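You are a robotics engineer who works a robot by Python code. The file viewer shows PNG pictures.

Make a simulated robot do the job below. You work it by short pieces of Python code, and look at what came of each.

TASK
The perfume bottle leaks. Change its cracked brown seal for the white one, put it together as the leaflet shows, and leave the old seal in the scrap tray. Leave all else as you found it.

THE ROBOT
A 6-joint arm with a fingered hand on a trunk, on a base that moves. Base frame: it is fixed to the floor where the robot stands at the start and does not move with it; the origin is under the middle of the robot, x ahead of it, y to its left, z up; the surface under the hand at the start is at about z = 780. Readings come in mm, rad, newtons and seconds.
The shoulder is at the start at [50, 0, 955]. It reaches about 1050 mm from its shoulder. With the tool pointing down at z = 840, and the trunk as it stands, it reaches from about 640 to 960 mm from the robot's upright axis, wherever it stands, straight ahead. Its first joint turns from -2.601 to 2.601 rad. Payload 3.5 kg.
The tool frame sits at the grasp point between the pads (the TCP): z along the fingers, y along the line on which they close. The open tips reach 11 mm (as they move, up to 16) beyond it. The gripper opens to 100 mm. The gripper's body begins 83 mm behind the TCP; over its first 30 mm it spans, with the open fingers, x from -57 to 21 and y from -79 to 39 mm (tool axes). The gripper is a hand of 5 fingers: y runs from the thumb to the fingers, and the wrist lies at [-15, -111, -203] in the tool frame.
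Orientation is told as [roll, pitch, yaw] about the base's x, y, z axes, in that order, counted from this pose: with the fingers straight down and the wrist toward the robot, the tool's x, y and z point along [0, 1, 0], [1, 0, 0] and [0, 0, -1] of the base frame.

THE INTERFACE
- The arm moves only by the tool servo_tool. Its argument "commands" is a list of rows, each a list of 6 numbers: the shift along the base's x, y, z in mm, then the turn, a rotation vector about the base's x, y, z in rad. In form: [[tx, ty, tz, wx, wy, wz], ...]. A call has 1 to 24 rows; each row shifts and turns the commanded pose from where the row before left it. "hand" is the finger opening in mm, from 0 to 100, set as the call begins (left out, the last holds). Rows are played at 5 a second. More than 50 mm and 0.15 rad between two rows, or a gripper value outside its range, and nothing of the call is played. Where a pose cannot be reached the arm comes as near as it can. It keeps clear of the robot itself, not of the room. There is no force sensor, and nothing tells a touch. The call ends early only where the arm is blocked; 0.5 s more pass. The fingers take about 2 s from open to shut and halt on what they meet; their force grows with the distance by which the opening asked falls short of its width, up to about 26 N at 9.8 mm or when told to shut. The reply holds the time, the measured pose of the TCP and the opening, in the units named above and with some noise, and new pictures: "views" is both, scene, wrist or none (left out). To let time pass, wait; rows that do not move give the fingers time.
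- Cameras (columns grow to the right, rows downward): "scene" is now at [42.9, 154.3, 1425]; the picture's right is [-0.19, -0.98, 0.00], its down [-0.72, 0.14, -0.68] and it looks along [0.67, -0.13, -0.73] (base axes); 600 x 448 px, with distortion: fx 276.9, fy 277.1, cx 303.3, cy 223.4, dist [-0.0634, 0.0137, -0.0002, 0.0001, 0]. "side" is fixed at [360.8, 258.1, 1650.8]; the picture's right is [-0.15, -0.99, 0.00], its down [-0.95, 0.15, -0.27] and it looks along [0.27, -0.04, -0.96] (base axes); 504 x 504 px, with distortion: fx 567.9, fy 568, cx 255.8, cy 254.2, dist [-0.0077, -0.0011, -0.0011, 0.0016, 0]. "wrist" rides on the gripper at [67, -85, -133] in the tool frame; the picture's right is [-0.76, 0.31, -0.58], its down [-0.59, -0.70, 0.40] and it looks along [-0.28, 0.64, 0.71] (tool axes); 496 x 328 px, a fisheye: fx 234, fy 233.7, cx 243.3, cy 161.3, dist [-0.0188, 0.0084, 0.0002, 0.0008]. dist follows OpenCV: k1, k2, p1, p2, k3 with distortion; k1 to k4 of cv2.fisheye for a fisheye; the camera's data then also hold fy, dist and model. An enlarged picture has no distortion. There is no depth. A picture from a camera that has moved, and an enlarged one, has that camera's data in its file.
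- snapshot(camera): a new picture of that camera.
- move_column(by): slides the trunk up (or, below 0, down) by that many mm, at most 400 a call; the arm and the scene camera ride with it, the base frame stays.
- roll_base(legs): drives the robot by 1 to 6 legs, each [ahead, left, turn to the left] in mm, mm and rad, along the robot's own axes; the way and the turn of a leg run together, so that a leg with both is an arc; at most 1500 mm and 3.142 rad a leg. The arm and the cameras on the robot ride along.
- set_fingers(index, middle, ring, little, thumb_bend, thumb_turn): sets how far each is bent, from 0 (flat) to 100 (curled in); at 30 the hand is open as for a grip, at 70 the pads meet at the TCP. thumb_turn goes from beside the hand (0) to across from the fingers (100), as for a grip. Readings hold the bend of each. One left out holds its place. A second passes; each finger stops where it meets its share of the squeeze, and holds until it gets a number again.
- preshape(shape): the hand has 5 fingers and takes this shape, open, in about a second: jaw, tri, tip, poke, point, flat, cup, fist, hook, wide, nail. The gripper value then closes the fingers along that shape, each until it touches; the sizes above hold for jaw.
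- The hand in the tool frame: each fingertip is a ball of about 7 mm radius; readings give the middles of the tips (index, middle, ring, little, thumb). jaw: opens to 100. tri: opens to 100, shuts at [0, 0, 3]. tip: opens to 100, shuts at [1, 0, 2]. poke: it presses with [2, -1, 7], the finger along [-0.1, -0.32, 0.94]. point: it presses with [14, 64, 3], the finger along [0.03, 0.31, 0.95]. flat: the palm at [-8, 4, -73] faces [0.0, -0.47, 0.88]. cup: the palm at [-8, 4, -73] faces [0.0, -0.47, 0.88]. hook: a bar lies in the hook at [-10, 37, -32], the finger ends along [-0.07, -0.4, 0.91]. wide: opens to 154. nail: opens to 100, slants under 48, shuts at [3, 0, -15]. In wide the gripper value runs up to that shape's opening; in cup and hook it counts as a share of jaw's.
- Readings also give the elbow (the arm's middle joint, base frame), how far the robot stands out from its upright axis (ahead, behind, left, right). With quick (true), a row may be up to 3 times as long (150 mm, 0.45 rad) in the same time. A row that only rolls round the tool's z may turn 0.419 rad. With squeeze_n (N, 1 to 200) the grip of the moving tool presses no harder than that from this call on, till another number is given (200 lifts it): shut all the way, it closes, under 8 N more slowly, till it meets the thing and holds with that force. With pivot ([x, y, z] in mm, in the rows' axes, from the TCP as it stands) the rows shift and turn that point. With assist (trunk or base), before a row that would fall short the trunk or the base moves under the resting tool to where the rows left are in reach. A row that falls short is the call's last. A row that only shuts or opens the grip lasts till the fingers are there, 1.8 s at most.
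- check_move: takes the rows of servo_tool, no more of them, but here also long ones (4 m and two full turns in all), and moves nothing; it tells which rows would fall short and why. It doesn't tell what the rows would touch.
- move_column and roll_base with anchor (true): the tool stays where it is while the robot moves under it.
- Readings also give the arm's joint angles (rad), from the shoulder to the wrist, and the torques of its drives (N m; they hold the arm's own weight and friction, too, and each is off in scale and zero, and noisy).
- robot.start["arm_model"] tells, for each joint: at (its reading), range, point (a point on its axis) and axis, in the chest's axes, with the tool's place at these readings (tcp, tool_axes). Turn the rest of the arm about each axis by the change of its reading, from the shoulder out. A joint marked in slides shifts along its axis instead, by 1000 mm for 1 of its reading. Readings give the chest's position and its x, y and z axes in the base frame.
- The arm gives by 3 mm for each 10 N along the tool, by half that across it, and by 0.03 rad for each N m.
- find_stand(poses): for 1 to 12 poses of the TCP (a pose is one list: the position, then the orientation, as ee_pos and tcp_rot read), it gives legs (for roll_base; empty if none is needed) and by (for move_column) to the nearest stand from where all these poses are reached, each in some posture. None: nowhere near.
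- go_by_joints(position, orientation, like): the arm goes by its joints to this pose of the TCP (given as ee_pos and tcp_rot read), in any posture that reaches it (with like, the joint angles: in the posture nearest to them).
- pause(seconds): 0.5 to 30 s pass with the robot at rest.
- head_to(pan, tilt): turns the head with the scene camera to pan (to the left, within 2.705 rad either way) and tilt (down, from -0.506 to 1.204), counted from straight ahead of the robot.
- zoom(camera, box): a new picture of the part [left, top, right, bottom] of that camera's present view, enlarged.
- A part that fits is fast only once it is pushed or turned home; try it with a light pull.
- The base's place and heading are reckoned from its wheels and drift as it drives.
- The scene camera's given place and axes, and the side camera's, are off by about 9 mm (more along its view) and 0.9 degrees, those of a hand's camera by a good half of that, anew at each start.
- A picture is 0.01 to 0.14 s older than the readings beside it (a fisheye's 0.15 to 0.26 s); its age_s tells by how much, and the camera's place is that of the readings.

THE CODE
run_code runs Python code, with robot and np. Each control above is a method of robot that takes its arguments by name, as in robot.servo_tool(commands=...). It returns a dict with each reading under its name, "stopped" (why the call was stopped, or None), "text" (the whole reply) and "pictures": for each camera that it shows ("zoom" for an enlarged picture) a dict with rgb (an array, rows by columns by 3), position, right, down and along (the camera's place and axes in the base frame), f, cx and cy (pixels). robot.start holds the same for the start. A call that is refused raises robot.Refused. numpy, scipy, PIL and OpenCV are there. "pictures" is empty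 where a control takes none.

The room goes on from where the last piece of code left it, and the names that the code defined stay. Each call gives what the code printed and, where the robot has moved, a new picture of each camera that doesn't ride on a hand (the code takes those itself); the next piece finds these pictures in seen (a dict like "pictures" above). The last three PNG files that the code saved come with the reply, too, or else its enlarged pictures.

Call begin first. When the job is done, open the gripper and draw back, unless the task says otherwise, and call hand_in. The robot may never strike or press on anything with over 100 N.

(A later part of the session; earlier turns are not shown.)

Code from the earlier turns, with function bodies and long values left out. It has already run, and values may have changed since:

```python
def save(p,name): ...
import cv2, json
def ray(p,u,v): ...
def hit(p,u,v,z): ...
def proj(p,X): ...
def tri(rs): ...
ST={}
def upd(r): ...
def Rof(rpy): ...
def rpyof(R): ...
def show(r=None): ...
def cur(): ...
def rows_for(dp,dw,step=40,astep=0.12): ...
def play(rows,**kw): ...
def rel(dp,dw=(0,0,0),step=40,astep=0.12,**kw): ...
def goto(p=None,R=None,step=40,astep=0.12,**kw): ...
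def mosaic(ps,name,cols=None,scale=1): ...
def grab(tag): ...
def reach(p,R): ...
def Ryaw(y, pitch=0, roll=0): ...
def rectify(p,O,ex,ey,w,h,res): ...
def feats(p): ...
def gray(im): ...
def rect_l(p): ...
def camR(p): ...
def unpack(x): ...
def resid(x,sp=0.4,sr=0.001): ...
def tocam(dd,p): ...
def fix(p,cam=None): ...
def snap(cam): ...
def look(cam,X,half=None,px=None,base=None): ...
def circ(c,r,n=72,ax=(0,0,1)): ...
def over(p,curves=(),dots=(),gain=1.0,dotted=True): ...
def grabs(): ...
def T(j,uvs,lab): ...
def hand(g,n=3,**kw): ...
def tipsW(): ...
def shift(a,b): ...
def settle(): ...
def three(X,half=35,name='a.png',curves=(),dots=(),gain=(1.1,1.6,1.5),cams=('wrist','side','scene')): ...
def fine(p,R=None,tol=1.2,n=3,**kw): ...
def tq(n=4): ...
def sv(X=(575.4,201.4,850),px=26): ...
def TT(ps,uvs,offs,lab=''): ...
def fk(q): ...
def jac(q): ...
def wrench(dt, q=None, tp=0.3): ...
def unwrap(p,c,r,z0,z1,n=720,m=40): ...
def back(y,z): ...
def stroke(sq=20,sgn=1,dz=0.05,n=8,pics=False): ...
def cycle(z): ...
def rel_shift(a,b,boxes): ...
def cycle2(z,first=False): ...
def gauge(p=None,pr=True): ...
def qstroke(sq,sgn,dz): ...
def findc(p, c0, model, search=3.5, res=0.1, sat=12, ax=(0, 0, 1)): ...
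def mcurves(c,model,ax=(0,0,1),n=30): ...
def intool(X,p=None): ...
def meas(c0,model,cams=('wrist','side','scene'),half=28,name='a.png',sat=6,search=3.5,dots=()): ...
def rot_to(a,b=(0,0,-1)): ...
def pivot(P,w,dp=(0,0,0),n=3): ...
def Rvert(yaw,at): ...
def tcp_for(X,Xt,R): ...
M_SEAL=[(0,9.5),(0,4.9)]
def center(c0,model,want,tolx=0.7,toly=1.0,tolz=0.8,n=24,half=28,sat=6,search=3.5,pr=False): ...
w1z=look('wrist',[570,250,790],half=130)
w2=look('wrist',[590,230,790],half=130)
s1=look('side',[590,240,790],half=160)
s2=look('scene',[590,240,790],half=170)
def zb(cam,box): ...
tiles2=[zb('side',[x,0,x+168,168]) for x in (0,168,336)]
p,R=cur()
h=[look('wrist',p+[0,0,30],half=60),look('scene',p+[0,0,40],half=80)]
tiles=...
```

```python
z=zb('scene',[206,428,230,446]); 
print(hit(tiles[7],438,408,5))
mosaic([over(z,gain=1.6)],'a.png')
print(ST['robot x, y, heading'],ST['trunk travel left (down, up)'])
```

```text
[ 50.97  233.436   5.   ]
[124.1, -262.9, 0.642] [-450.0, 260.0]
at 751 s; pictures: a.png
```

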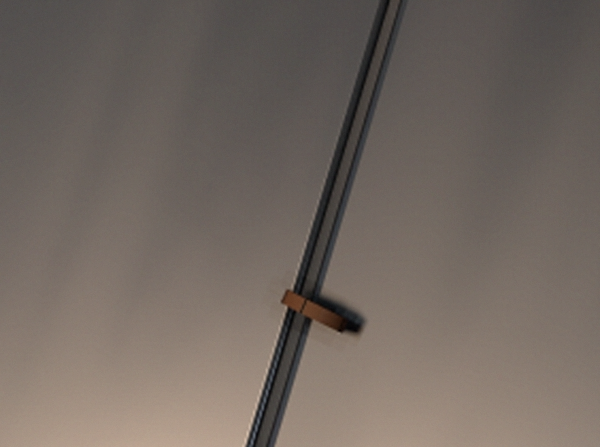

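```python
FLR=np.array([51,233,9.5])
upd(robot.head_to(pan=0.9,tilt=1.2)); ims=[]
for i in range(3):
    upd(robot.pause(seconds=3)); ims.append(look('scene',FLR,px=12)); print(ST['time'])
mosaic([over(z,[],[FLR],gain=1.5) for z in ims],'a.png')
```

```text
757.7
760.7
763.8
at 764 s; pictures: scene, side, a.png
```

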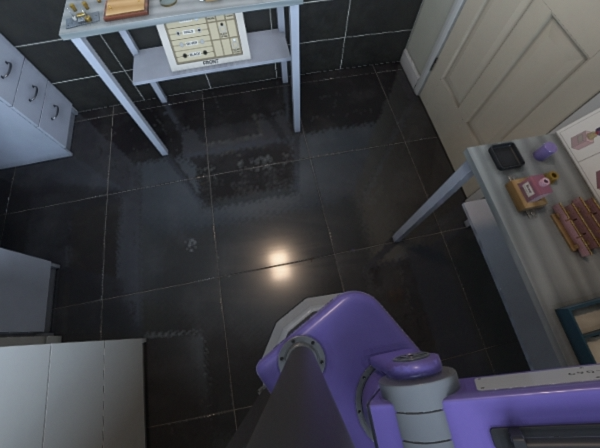

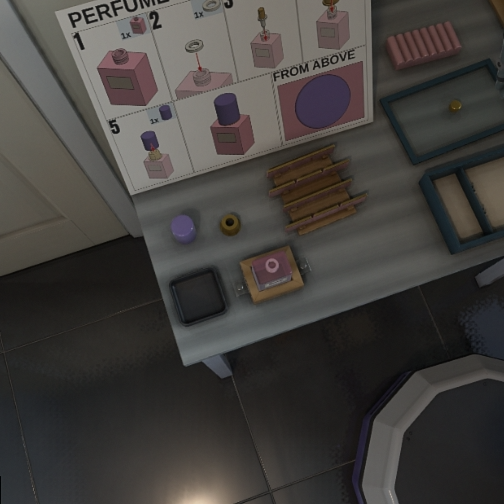

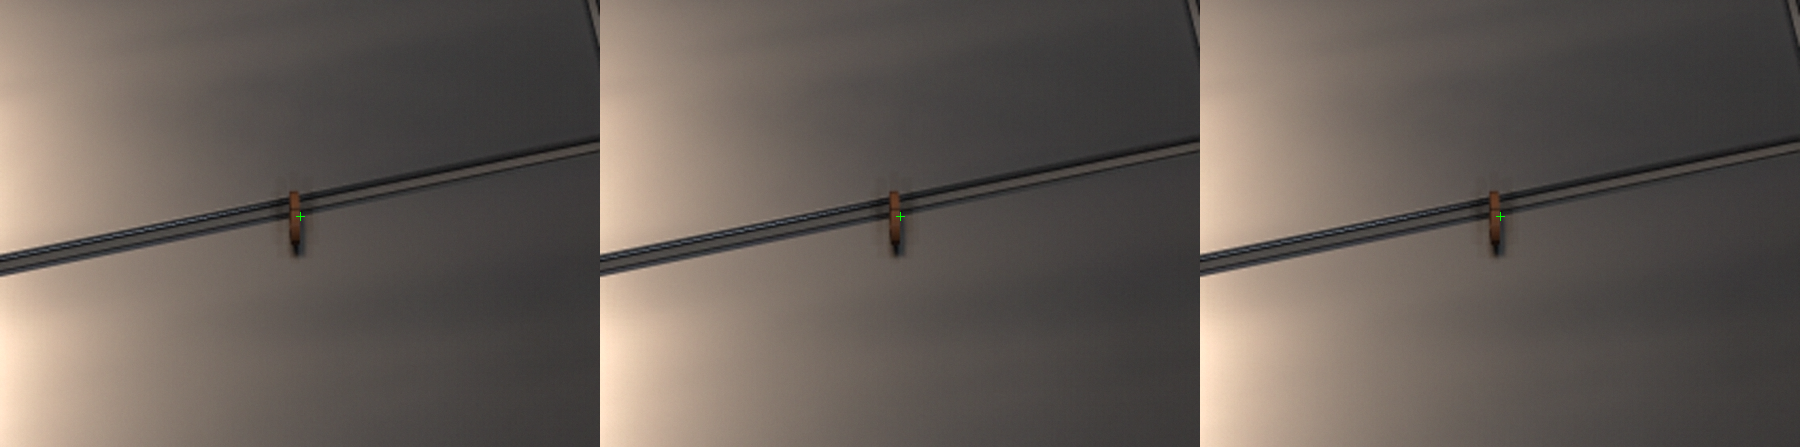

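```python
upd(robot.head_to(pan=-0.3,tilt=0.8))
goto([620,100,980],Ryaw(0.9)); goto([600,170,970],Ryaw(1.65)); settle(); show()
ims=[]
for sh,g in (('tip',19),('nail',30),('nail',17)):
    if sh!=ST['shape']: upd(robot.preshape(shape=sh))
    hand(g,12,squeeze_n=10); settle(); print(sh,g,ST['finger_gap'],ST['fingertips'][0],ST['fingertips'][4])
    p,R=cur(); c=tipsW()[[0,4]].mean(0)
    z=look('wrist',c,half=30); z2=look('scene',c,px=14)
    ims+= [over(z,[circ(c,9.5,24)],list(tipsW()[[0,4]]),1.4),over(z2,[circ(t,7,24,R[:,0]) for t in tipsW()[[0,4]]],list(tipsW()[[0,4]]),1.8)]
mosaic(ims[0::2]+ims[1::2],'a.png',cols=3)
```

```text
t 771.8 pos [601.9, 169.3, 969.9] rot [-0.003, -0.003, 1.653] gap 0.0 stopped None
  q [0.075, 1.951, 0.0, 0.106, 0.565, -1.604, -0.967] tq [0.64, 22.0, 0.82, 9.81, 0.95, 0.59, 0.15] trunk [-450.0, 260.0]
tip 19 19.4 [1.3, 17.0, 2.7] [0.3, -17.2, 2.7]
nail 30 30.1 [1.7, 21.8, -15.1] [2.4, -23.4, -15.1]
nail 17 18.0 [2.6, 15.3, -14.4] [2.6, -15.9, -15.1]
at 785 s; pictures: scene, side, a.png
```

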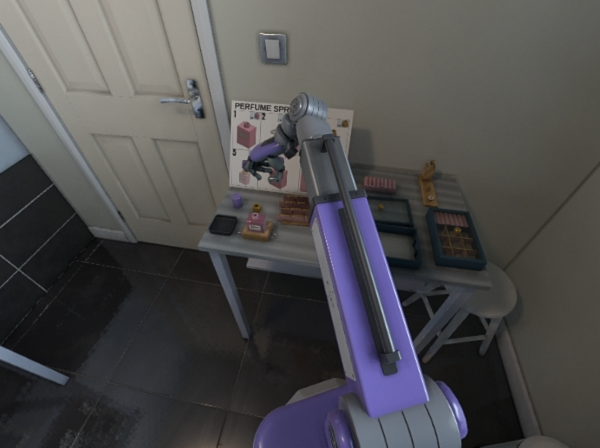

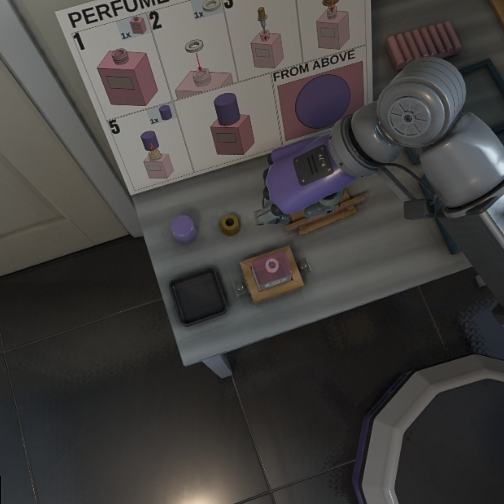

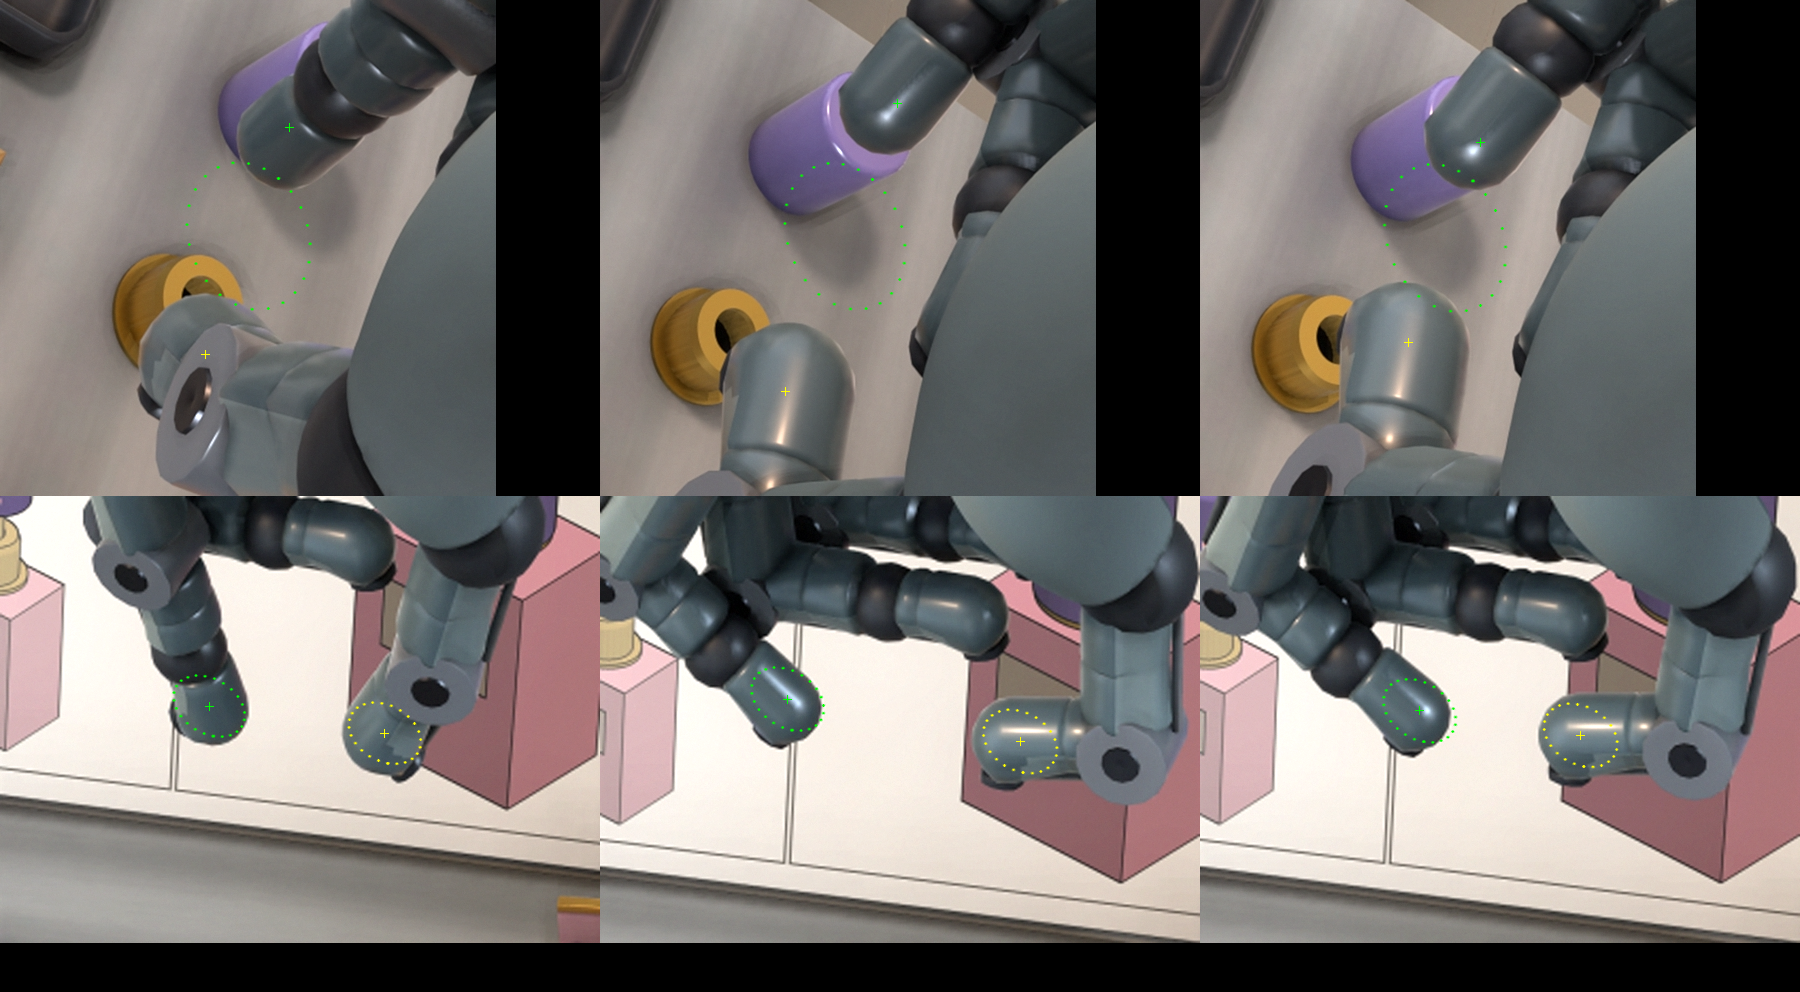

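```python
goto([620,100,980],Ryaw(0.9)); upd(robot.preshape(shape='tri')); hand(32,8)
goto([780,-180,960],Ryaw(0.4))
WS=np.array([914.5,-311.,802.0]); WV=[]
for p,y in (([905,-330,900],0.9),([880,-350,880],0.9),([930,-320,880],0.9),([900,-330,870],0.5),([860,-330,900],0.3),([930,-320,880],0.1),([910,-300,870],-0.3),([890,-290,900],-0.6),([930,-290,875],-0.6),([915,-311,860],0.2),([915,-311,860],0.7)):
    ok,t=reach(p,Ryaw(y))
    if not ok: print(p,y,t[:100]); continue
    goto(p,Ryaw(y)); settle(); z=look('wrist',WS,half=22); X,s=findc(z,WS,M_SEAL,search=5,res=0.15); z['X']=X; z['s']=s; WV.append(z); print(ST['ee_pos'],X,round(s,2))
rs=[(z['position'],(z['X']-z['position'])/np.linalg.norm(z['X']-z['position'])) for z in WV if z['s']>0.45]
print(tri(rs))
mosaic([over(z,mcurves(z['X'],M_SEAL),gain=1.4) for z in WV],'a.png',cols=4,scale=0.7)
b=snap('wrist'); s=look('scene',[880,-330,810],half=110); mosaic([over(b,gain=1.4),over(s,gain=2)],'b.png')
```

```text
[906.2, -331.9, 896.1] [ 915.05 -308.95  802.  ] 0.68
[881.5, -346.8, 881.8] [ 913.85 -310.3   802.  ] 0.66
[930.1, -319.9, 881.1] [ 913.55 -310.45  802.  ] 0.61
[898.6, -328.1, 870.2] [ 914.3  -310.45  802.  ] 0.64
[862.5, -329.8, 898.6] [ 914.3 -309.7  802. ] 0.7
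[928.9, -322.4, 882.1] [ 915.05 -310.45  802.  ] 0.68
[908.6, -298.1, 870.3] [ 914.9 -310.3  802. ] 0.63
[889.3, -290.2, 899.4] [ 914.6  -310.45  802.  ] 0.66
[930.1, -290.1, 877.2] [ 914.9 -308.5  802. ] 0.33
[914.4, -311.0, 857.2] [ 915.65 -309.85  802.  ] 0.65
[915.9, -311.5, 859.5] [ 914.3  -311.35  802.  ] 0.62
(array([ 914.554, -310.192,  802.031]), [1.26, 0.61, 0.96, 0.35, 0.54, 0.51, 0.32, 0.22, 1.07, 1.18])
at 812 s; pictures: scene, side, a.png, b.png
```

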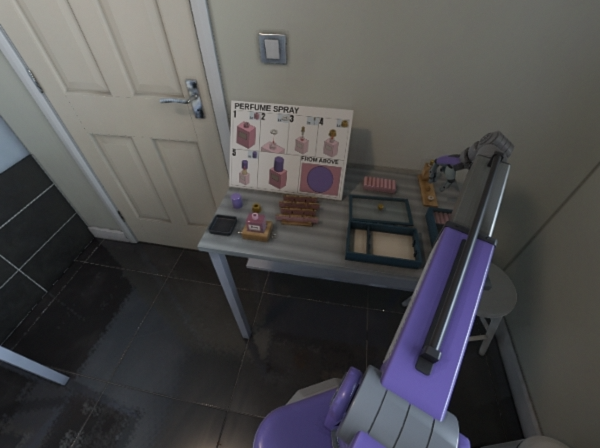

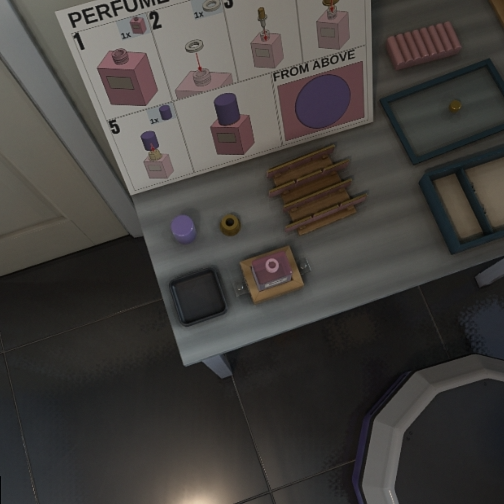

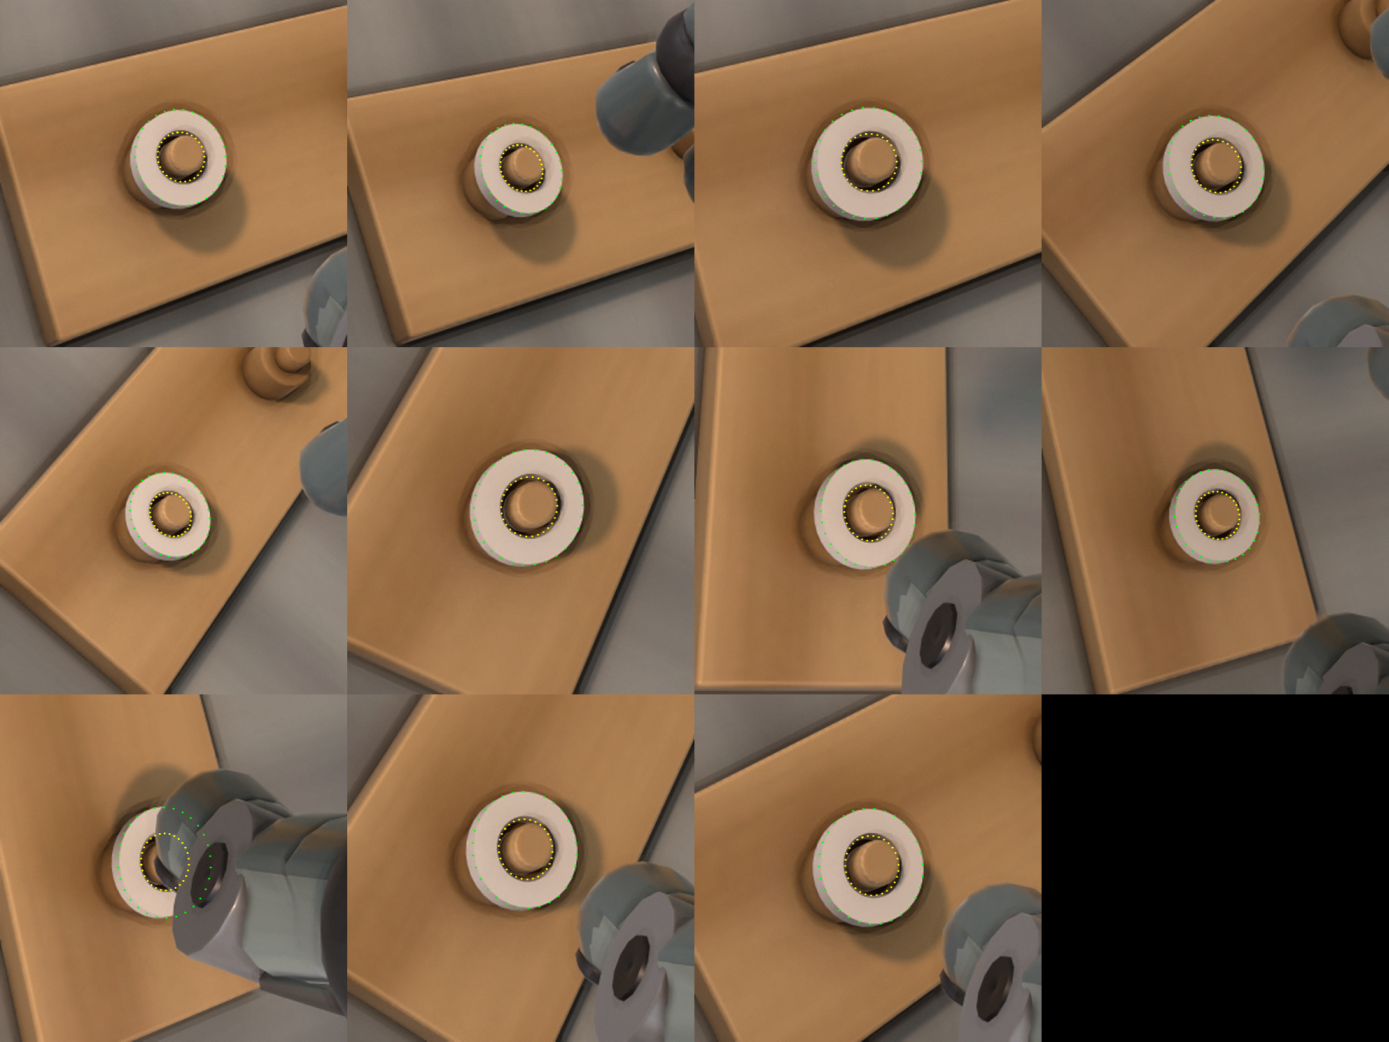

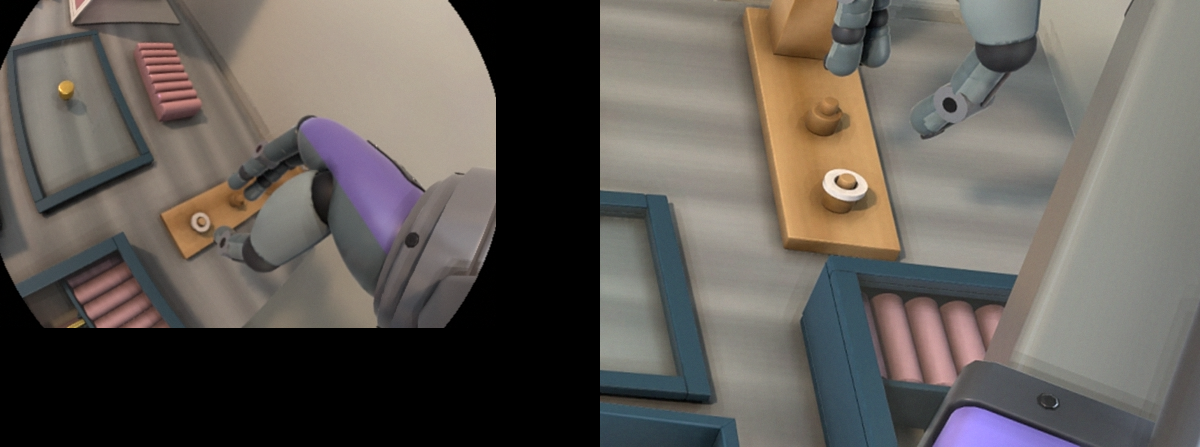

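```python
X,e=tri([ray(b,122,234),ray(s,229,256)]); print('box corner',X,e)
WS=np.array([914.55,-310.2,802.0])
Rw=Ryaw(0.85); print(reach([*WS[:2],803],Rw)[1][:60])
goto([*WS[:2],835],Rw,step=12); settle(); goto([*WS[:2],803.5],Rw,step=6); settle(); show()
ok=center(WS,M_SEAL,np.array([0.0,0.2,1.3]),half=24,tolx=0.7,toly=0.9,tolz=0.6)
print(ST['fingertips'])
o=meas(WS,M_SEAL,cams=('wrist','scene'),half=28,dots=list(tipsW()[[0,1,4]]))
```

```text
box corner [ 835.534 -300.624  819.183] [1.06, 1.06]
every row is in reach
fingertips at the last pose, as now be
t 815.5 pos [914.4, -311.8, 803.8] rot [0.006, 0.005, 0.852] gap 32.6 stopped None
  q [0.885, 1.646, 0.0, 0.23, 0.578, -1.361, -1.136] tq [0.66, 28.69, 0.85, 1.24, 1.03, 0.39, 0.11] trunk [-450.0, 260.0]
  18 [914.4, -310.3, 802.9] [ 915.25 -310.25  802.  ] 0.67 err [-0.612  0.402 -0.407]
[[8.4, 22.6, 3.8], [-8.4, 23.3, 4.2], [-24.3, -16.2, -40.4], [-33.2, -15.8, -48.7], [-0.2, -24.3, 2.7]]
wrist [ 915.15 -310.    802.  ] 0.72 tool [-0.372  0.724  0.894]
scene [ 913.05 -310.4   802.  ] 0.73 tool [ 0.945 -0.96   0.91 ]
at 838 s; pictures: scene, side, a.png
```

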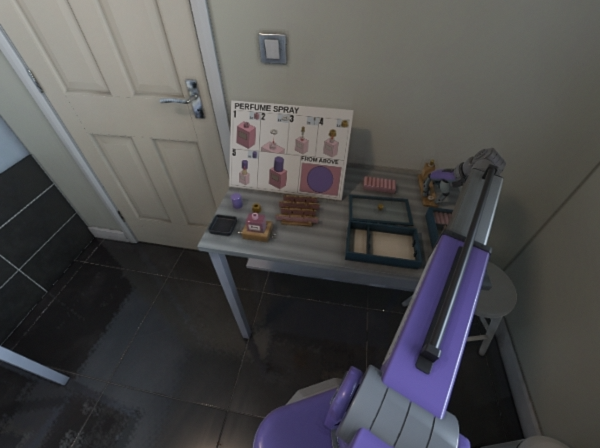

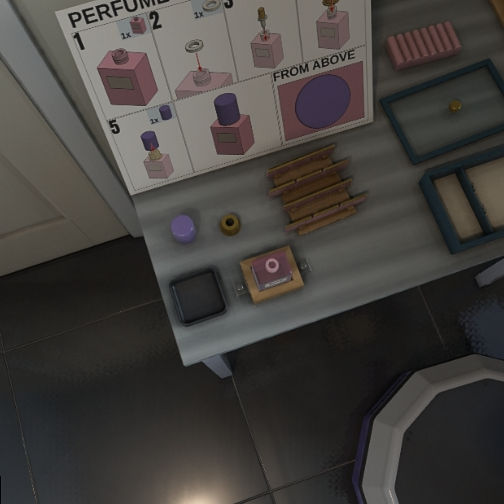

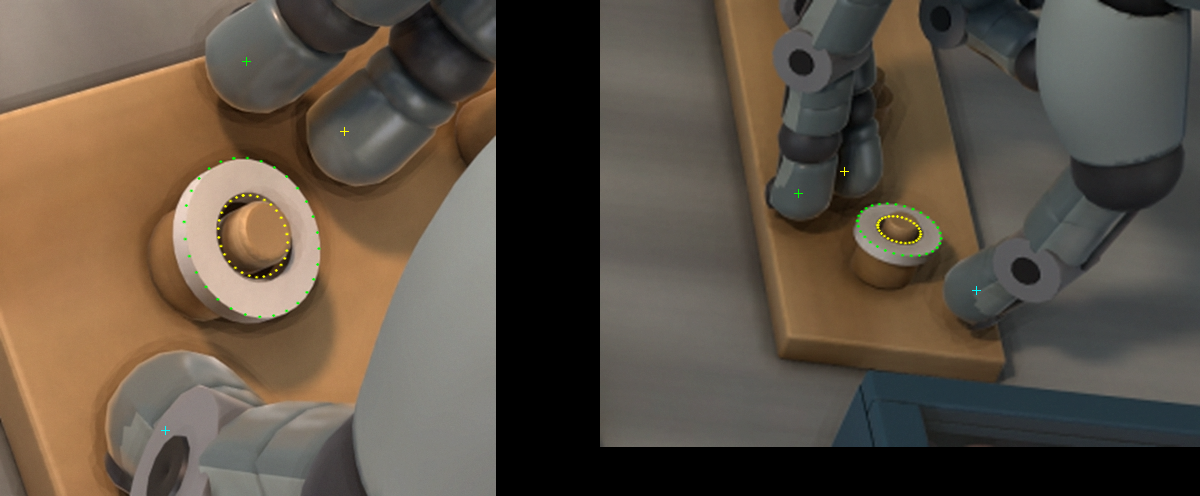

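```python
hand(0,14,squeeze_n=3); settle(); show(); print(ST['fingertips'],ST['bend'])
WB=snap('wrist')
def inhand(px=30):
    p,R=cur(); return look('wrist',p+R@[0,0,2],px=px)
g0=[inhand(),look('scene',WS,px=9)]
upd(robot.pause(seconds=5)); print(ST['fingertips'],ST['finger_gap'])
g1=[inhand(),look('scene',WS,px=9)]
mosaic([over(q,mcurves(WS,M_SEAL),gain=g) for q,g in zip(g0+g1,(1.3,2)*2)],'a.png',cols=2)
```

```text
t 841.9 pos [914.4, -310.3, 803.0] rot [0.006, 0.005, 0.852] gap 11.6 stopped None
  q [0.885, 1.644, 0.0, 0.23, 0.578, -1.36, -1.136] tq [0.61, 28.34, 0.72, 1.36, 0.99, 0.38, 0.11] trunk [-450.0, 260.0]
[[9.3, 13.3, 4.0], [-8.8, 11.7, 3.9], [-23.0, -18.4, -48.2], [-32.8, -17.8, -56.6], [1.1, -15.0, 3.3]] [65.0, 66.0, 98.0, 100.0, 65.0, 100.0]
[[9.3, 13.3, 4.0], [-8.8, 11.7, 3.9], [-23.0, -18.4, -48.2], [-32.8, -17.8, -56.6], [1.1, -15.0, 3.3]] 11.6
at 847 s; pictures: scene, side, a.png
```

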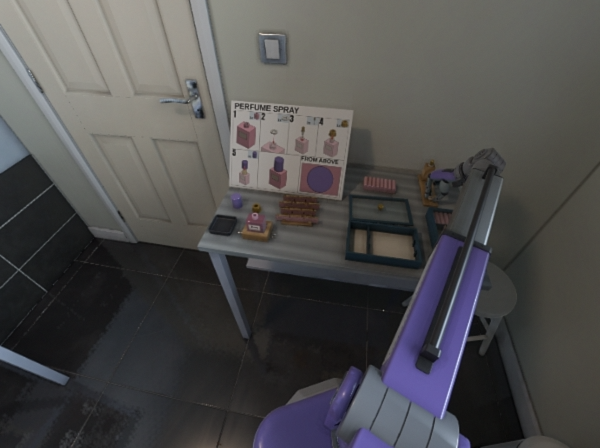

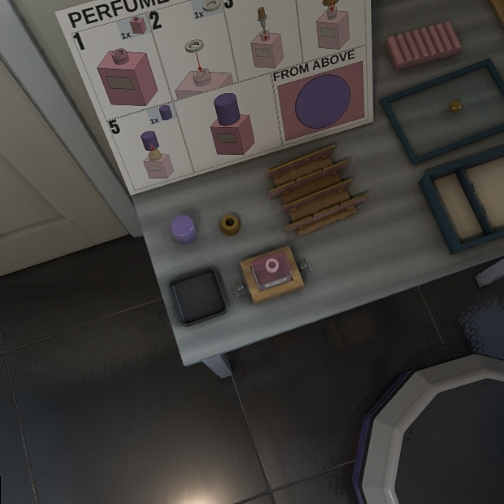

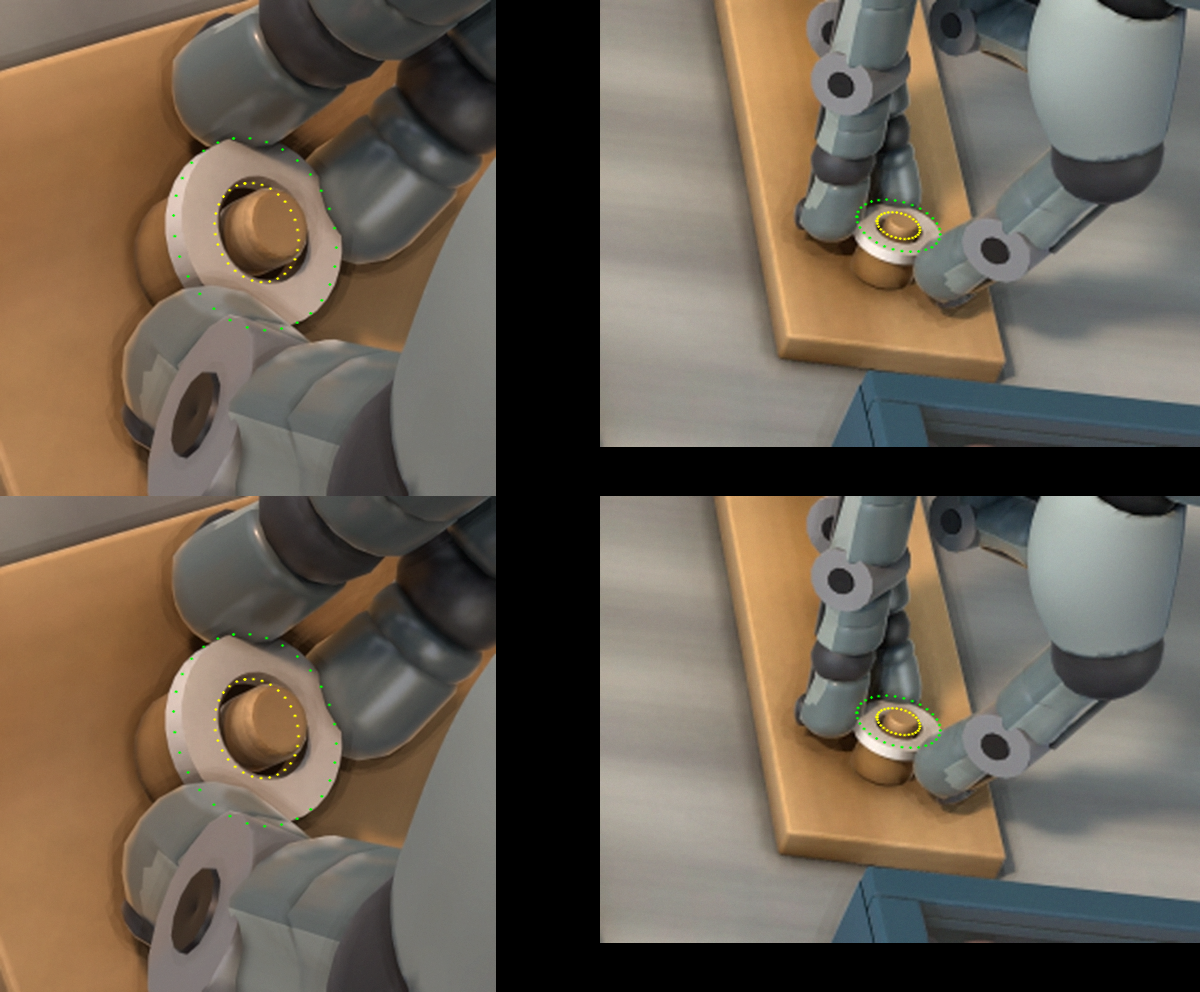

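```python
rel([0,0,2.5],step=1); settle(); show()
g0=[inhand(),look('scene',WS,px=9)]
upd(robot.pause(seconds=15)); print(ST['fingertips'],ST['finger_gap'])
g1=[inhand(),look('scene',WS,px=9)]
print(rel_shift(g0[0],g1[0],[(160,140,230,280),(280,220,345,330)]))
mosaic([over(q,gain=g) for q,g in zip(g0+g1,(1.3,2)*2)],'a.png',cols=2)
```

```text
t 848.5 pos [914.6, -310.5, 806.4] rot [0.006, 0.005, 0.852] gap 11.6 stopped None
  q [0.883, 1.648, 0.0, 0.23, 0.578, -1.361, -1.133] tq [0.46, 28.5, 0.82, 1.72, 1.08, 0.39, 0.13] trunk [-450.0, 260.0]
[[9.3, 13.3, 4.0], [-9.2, 11.0, 3.6], [-23.0, -18.4, -48.2], [-32.8, -17.8, -56.6], [1.1, -15.0, 3.3]] 12.1
[(np.float64(1.21), np.float64(-2.97), 0.99), (np.float64(0.04), np.float64(-1.36), 0.99)]
at 864 s; pictures: scene, side, a.png
```

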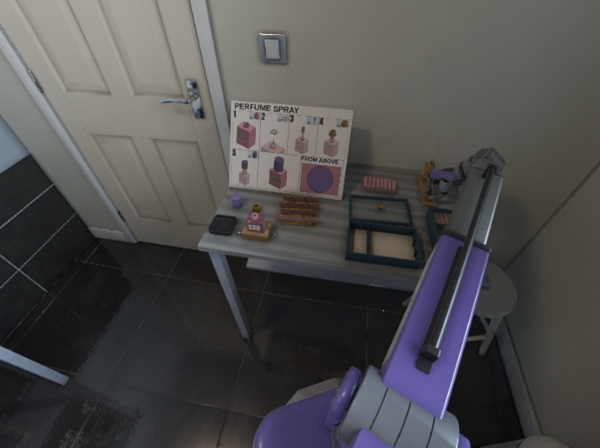

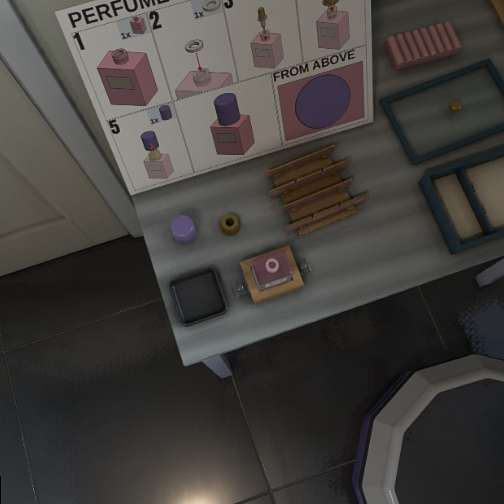

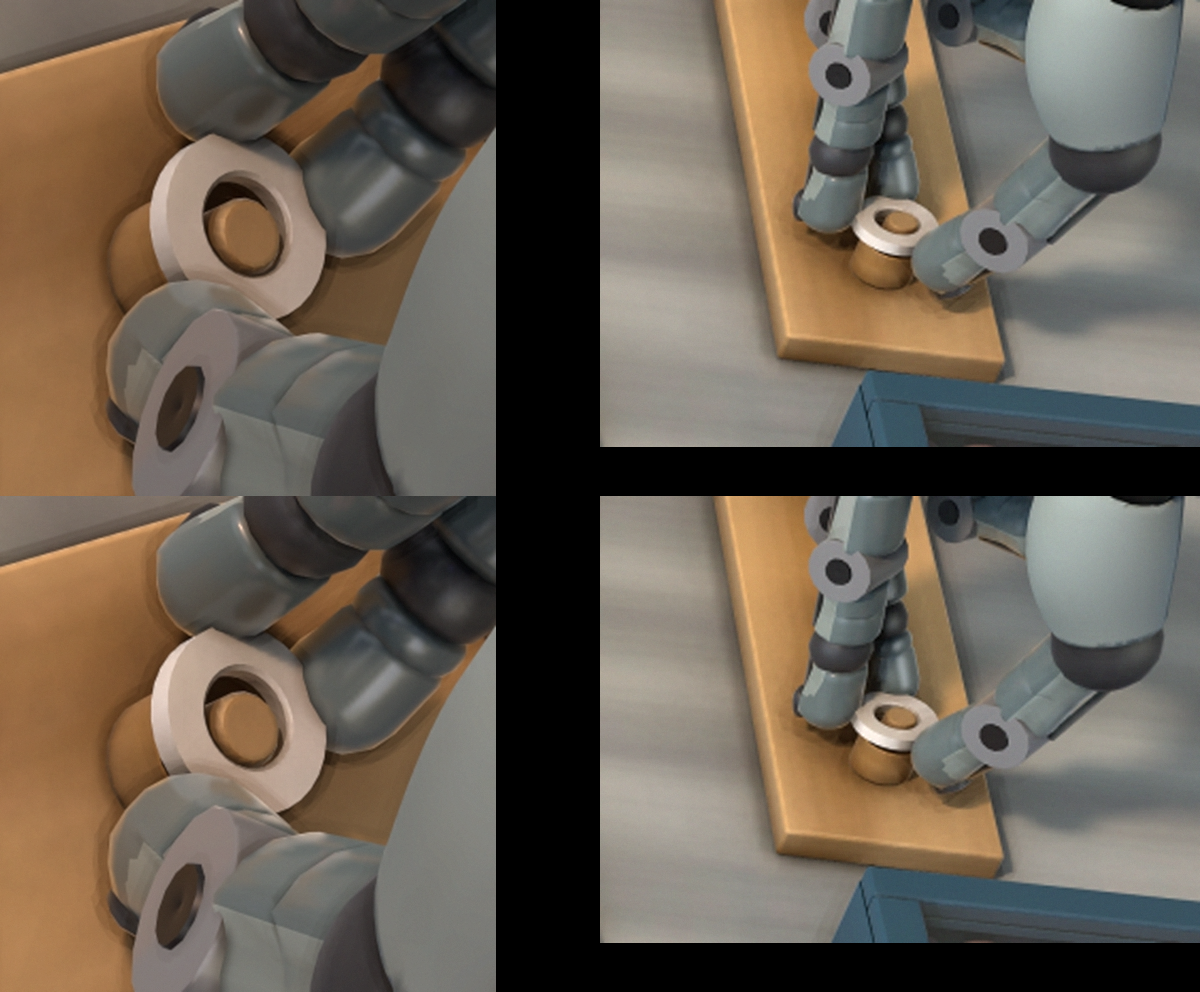

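```python
rel([0,0,5],step=1.5); settle(); g2=inhand(); print(ST['finger_gap'])
upd(robot.pause(seconds=4)); g3=inhand(); sh=rel_shift(g2,g3,[(160,140,230,280),(280,220,345,330)]); print(sh,ST['finger_gap'])
ims=[g2,g3]
if max(abs(sh[0][0]),abs(sh[0][1]))<3 and ST['finger_gap']>8:
    rel([0,0,45],step=8)
    goto([770,-140,865],Ryaw(0.95),step=22); print(ST['finger_gap'])
    goto([630,70,895],Ryaw(1.25),step=22); print(ST['finger_gap'])
    goto([574.3,202,890],Ryaw(1.45),step=15); settle(); show()
    ims+=[inhand(),look('side',[574.3,202,872],half=24),look('scene',[574.3,202,872],px=10)]
mosaic([over(q,gain=1.4) for q in ims],'a.png',cols=3)
```

```text
12.1
[(np.float64(0.01), np.float64(-0.02), 1.0), (np.float64(-0.0), np.float64(-0.0), 1.0)] 12.1
12.1
12.1
t 880.0 pos [574.5, 199.6, 891.0] rot [0.005, -0.007, 1.447] gap 12.1 stopped None
  q [-0.019, 1.829, 0.0, 0.058, 0.459, -1.361, -0.775] tq [0.65, 21.42, 0.78, 6.91, 0.83, 0.73, 0.12] trunk [-450.0, 260.0]
at 880 s; pictures: scene, side, a.png
```

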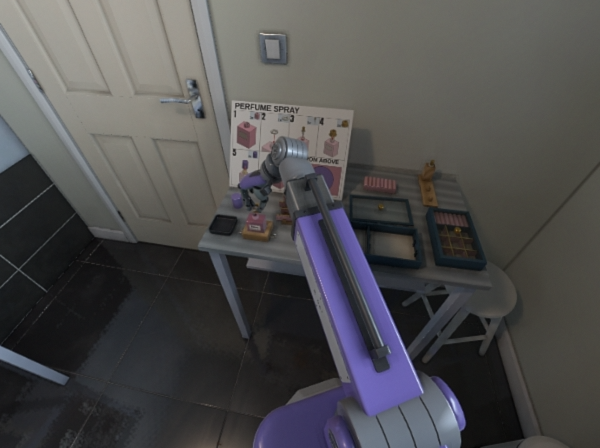

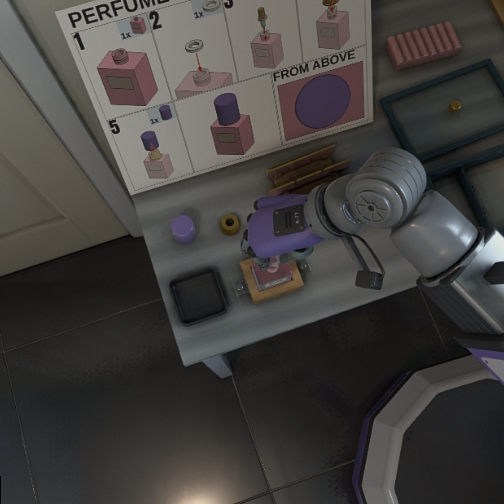

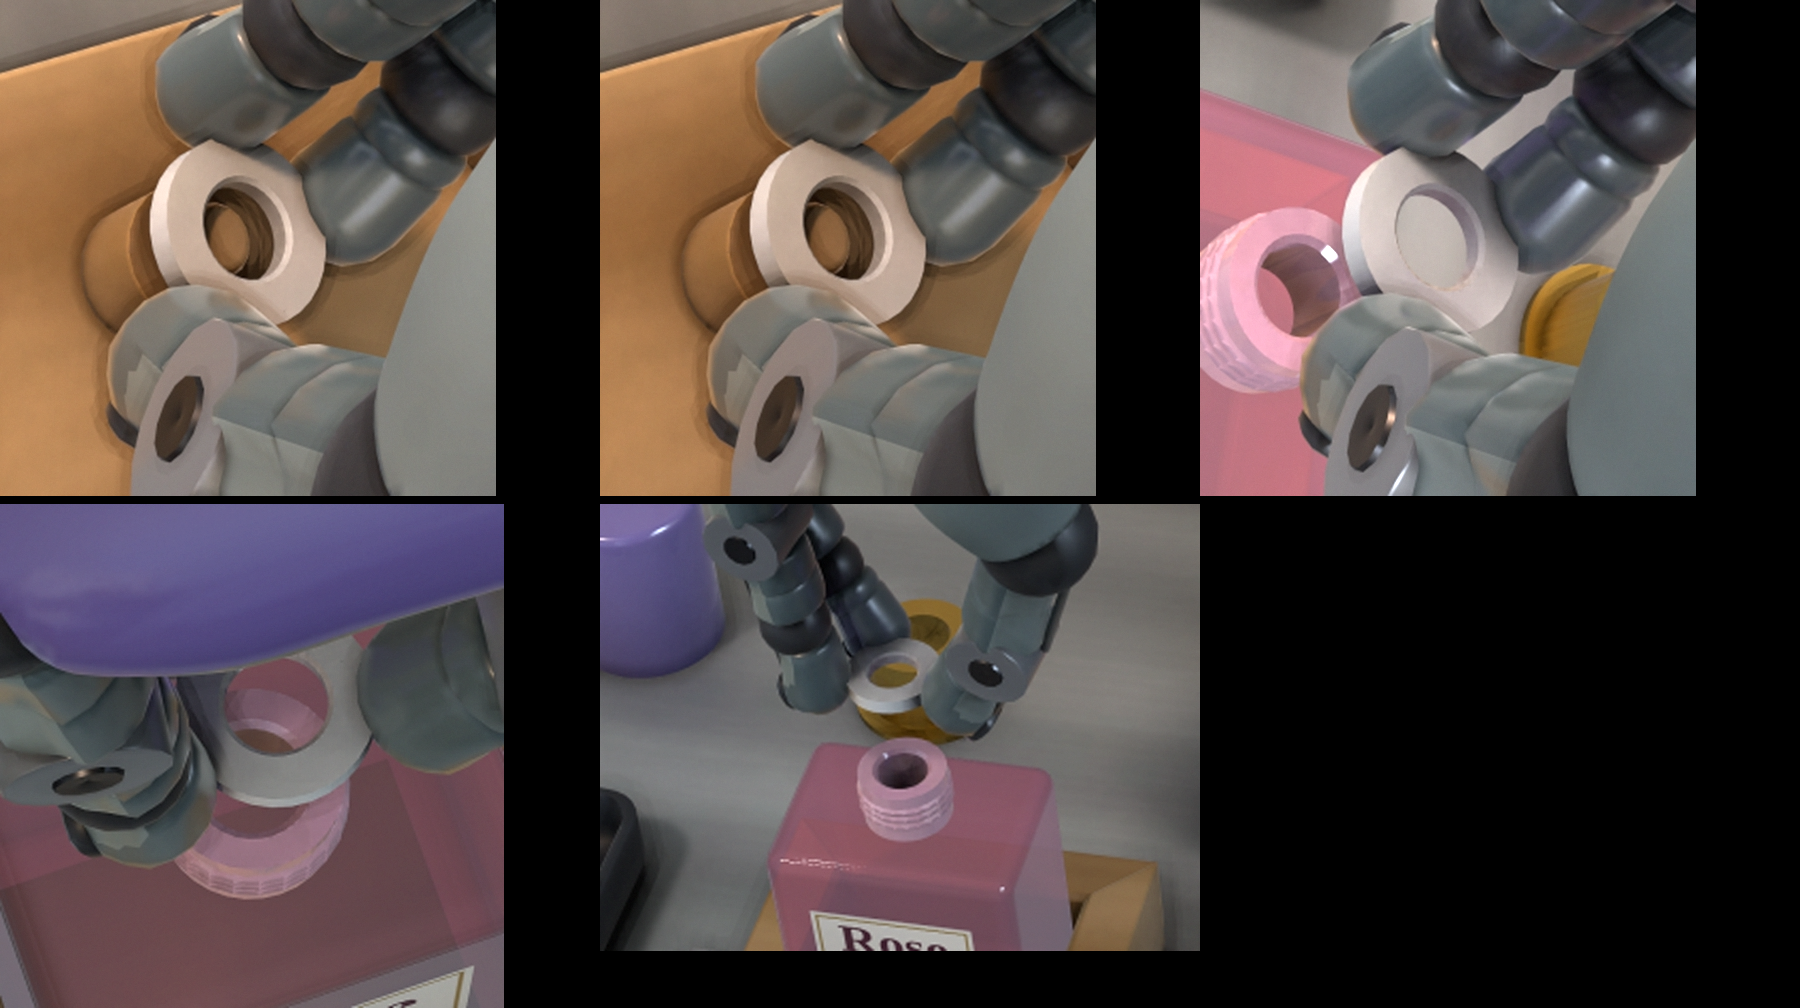

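```python
from scipy.optimize import minimize
def grads(p):
    if 'gx' not in p:
        lab=cv2.GaussianBlur(cv2.cvtColor(p['rgb'],cv2.COLOR_RGB2LAB).astype(np.float32),(0,0),1.5); p['gx']=cv2.Sobel(lab,cv2.CV_32F,1,0)/8; p['gy']=cv2.Sobel(lab,cv2.CV_32F,0,1)/8
    return p['gx'],p['gy']
def cscore(p,c,ax,model,sat=3):
    gx,gy=grads(p); v=p['position']-c; v-=ax*(v@ax); v/=np.linalg.norm(v); tot=[]
    for m in model:
        cc=c+ax*m[0]; C=circ(cc,m[1],90,ax)[:-1]; uv=proj(p,C); t=np.roll(uv,-1,0)-np.roll(uv,1,0); n=np.c_[t[:,1],-t[:,0]]; n/=np.linalg.norm(n,axis=1)[:,None]
        w=np.ones(len(C))
        if len(m)>2: s=((C-cc)@v)/m[1]; w=np.clip((s if m[2]=='near' else -s)*5+0.5,0,1)
        from scipy.ndimage import map_coordinates as mc
        a=np.stack([mc(gx[...,k],[uv[:,1],uv[:,0]],order=1) for k in range(3)],1); b=np.stack([mc(gy[...,k],[uv[:,1],uv[:,0]],order=1) for k in range(3)],1)
        gn=np.linalg.norm(a*n[:,:1]+b*n[:,1:],axis=1); gt=np.linalg.norm(-a*n[:,1:]+b*n[:,:1],axis=1)
        tot.append(w*np.tanh(np.clip(gn-gt,0,None)/sat))
    return np.concatenate(tot).mean()
def axof(t): a=np.array([t[0],t[1],1.]); return a/np.linalg.norm(a)
def fitpose(p,c0,model,t0=(0,0),tries=6,sat=3):
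    best=None; rng=np.random.default_rng(0)
    for k in range(tries):
        x0=np.r_[0,0,np.array(t0)*10]+(rng.normal(size=4)*[0.5,0.5,1,1] if k else 0)
        r=minimize(lambda x:-cscore(p,np.array(c0)+[x[0],x[1],0],axof(x[2:]/10),model,sat),x0,method='Nelder-Mead',options=dict(initial_simplex=np.vstack([x0,x0+0.5*np.eye(4)]),xatol=0.02,fatol=1e-4))
        if best is None or r.fun<best.fun: best=r
    x=best.x; return np.array(c0)+[x[0],x[1],0],axof(x[2:]/10),-best.fun
ps=ims[2:]
C=TT(ps,[(238,236),(277,200),(293,166)],[(0,0)]*3,'seal'); print(intool(C))
M_SEAL2=[(0,9.5),(0,4.9),(-3,9.5,'near'),(-3,4.9,'far')]
M_NECK=[(0,9.0),(0,5.6)]
out=[]
for p in ps:
    c,a,s=fitpose(p,C,M_SEAL2); n,sn=findc(p,[574.2,202,860],M_NECK,sat=3); print(c,a,s,'neck',n,sn)
    out.append(over(p,mcurves(c,M_SEAL2,a)+mcurves(n,M_NECK),gain=1.3))
mosaic(out,'a.png')
```

```text
seal [574.273 200.318 887.625] [0.02, 0.14, 0.12]
[0.297 0.661 3.381]
[574.53  200.742 887.625] [0.001 0.037 0.999] 0.4134408950377218 neck [574.4 202.3 860. ] 0.5314601254071414
[574.273 200.241 887.625] [-0.214  0.044  0.976] 0.43848295094266954 neck [577.2 199.6 860. ] 0.3597740433695701
[574.369 200.751 887.625] [-0.003 -0.015  1.   ] 0.4537073325587365 neck [573.6 202.2 860. ] 0.7667271421381114
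at 880 s; pictures: a.png
```

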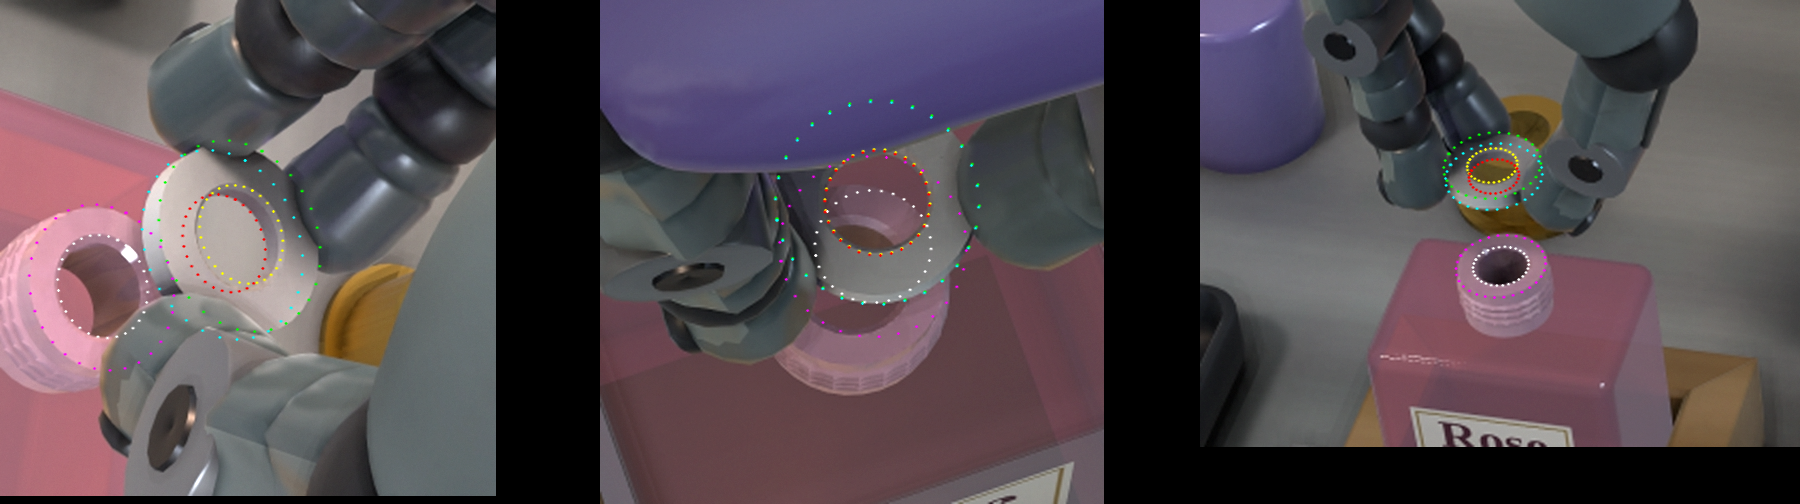

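```python
NK,sn=findc(s1,[574.2,202,860],M_NECK,sat=4); print('neck (side cam)',NK,sn)
Ct=np.array([0.2,0.9,3.4])
def sealpos():
    p,R=cur(); c0=p+R@Ct
    z=look('side',[574.2,202,862],half=22); X,s=findc(z,c0,[(0,4.9),(0,9.5,'near')],sat=4,search=3,res=0.12); return X,s,z
goto(tcp_for([NK[0],NK[1],873],Ct,cur()[1]),step=6); settle()
for i in range(12):
    X,s,z=sealpos(); e=np.array([NK[0],NK[1],866.0])-X; print(ST['ee_pos'],X,round(s,2),e)
    if i and np.hypot(e[0],e[1])<0.9 and abs(e[2])<1.2: break
    rel(e*(0.9 if i==0 else 0.5),step=3); rel([0,0,0]); settle()
w=look('wrist',NK+[0,0,2],half=24); sc_=look('scene',NK,px=9)
mosaic([over(q,mcurves(X,[(0,4.9),(0,9.5)])+mcurves(NK,M_NECK),gain=1.3) for q in (w,z,sc_)],'a.png')
```

```text
neck (side cam) [573.9 202.5 860. ] 0.8952265549016974
[574.3, 201.3, 877.0] [573.719 202.603 873.607] 0.69 [ 0.181 -0.103 -7.607]
[576.2, 202.1, 870.0] [574.419 203.283 866.607] 0.66 [-0.519 -0.783 -0.607]
[576.2, 202.1, 870.0] [574.419 203.283 866.607] 0.66 [-0.519 -0.783 -0.607]
[573.3, 201.4, 869.0] [573.919 202.943 865.607] 0.63 [-0.019 -0.443  0.393]
at 886 s; pictures: scene, side, a.png
```

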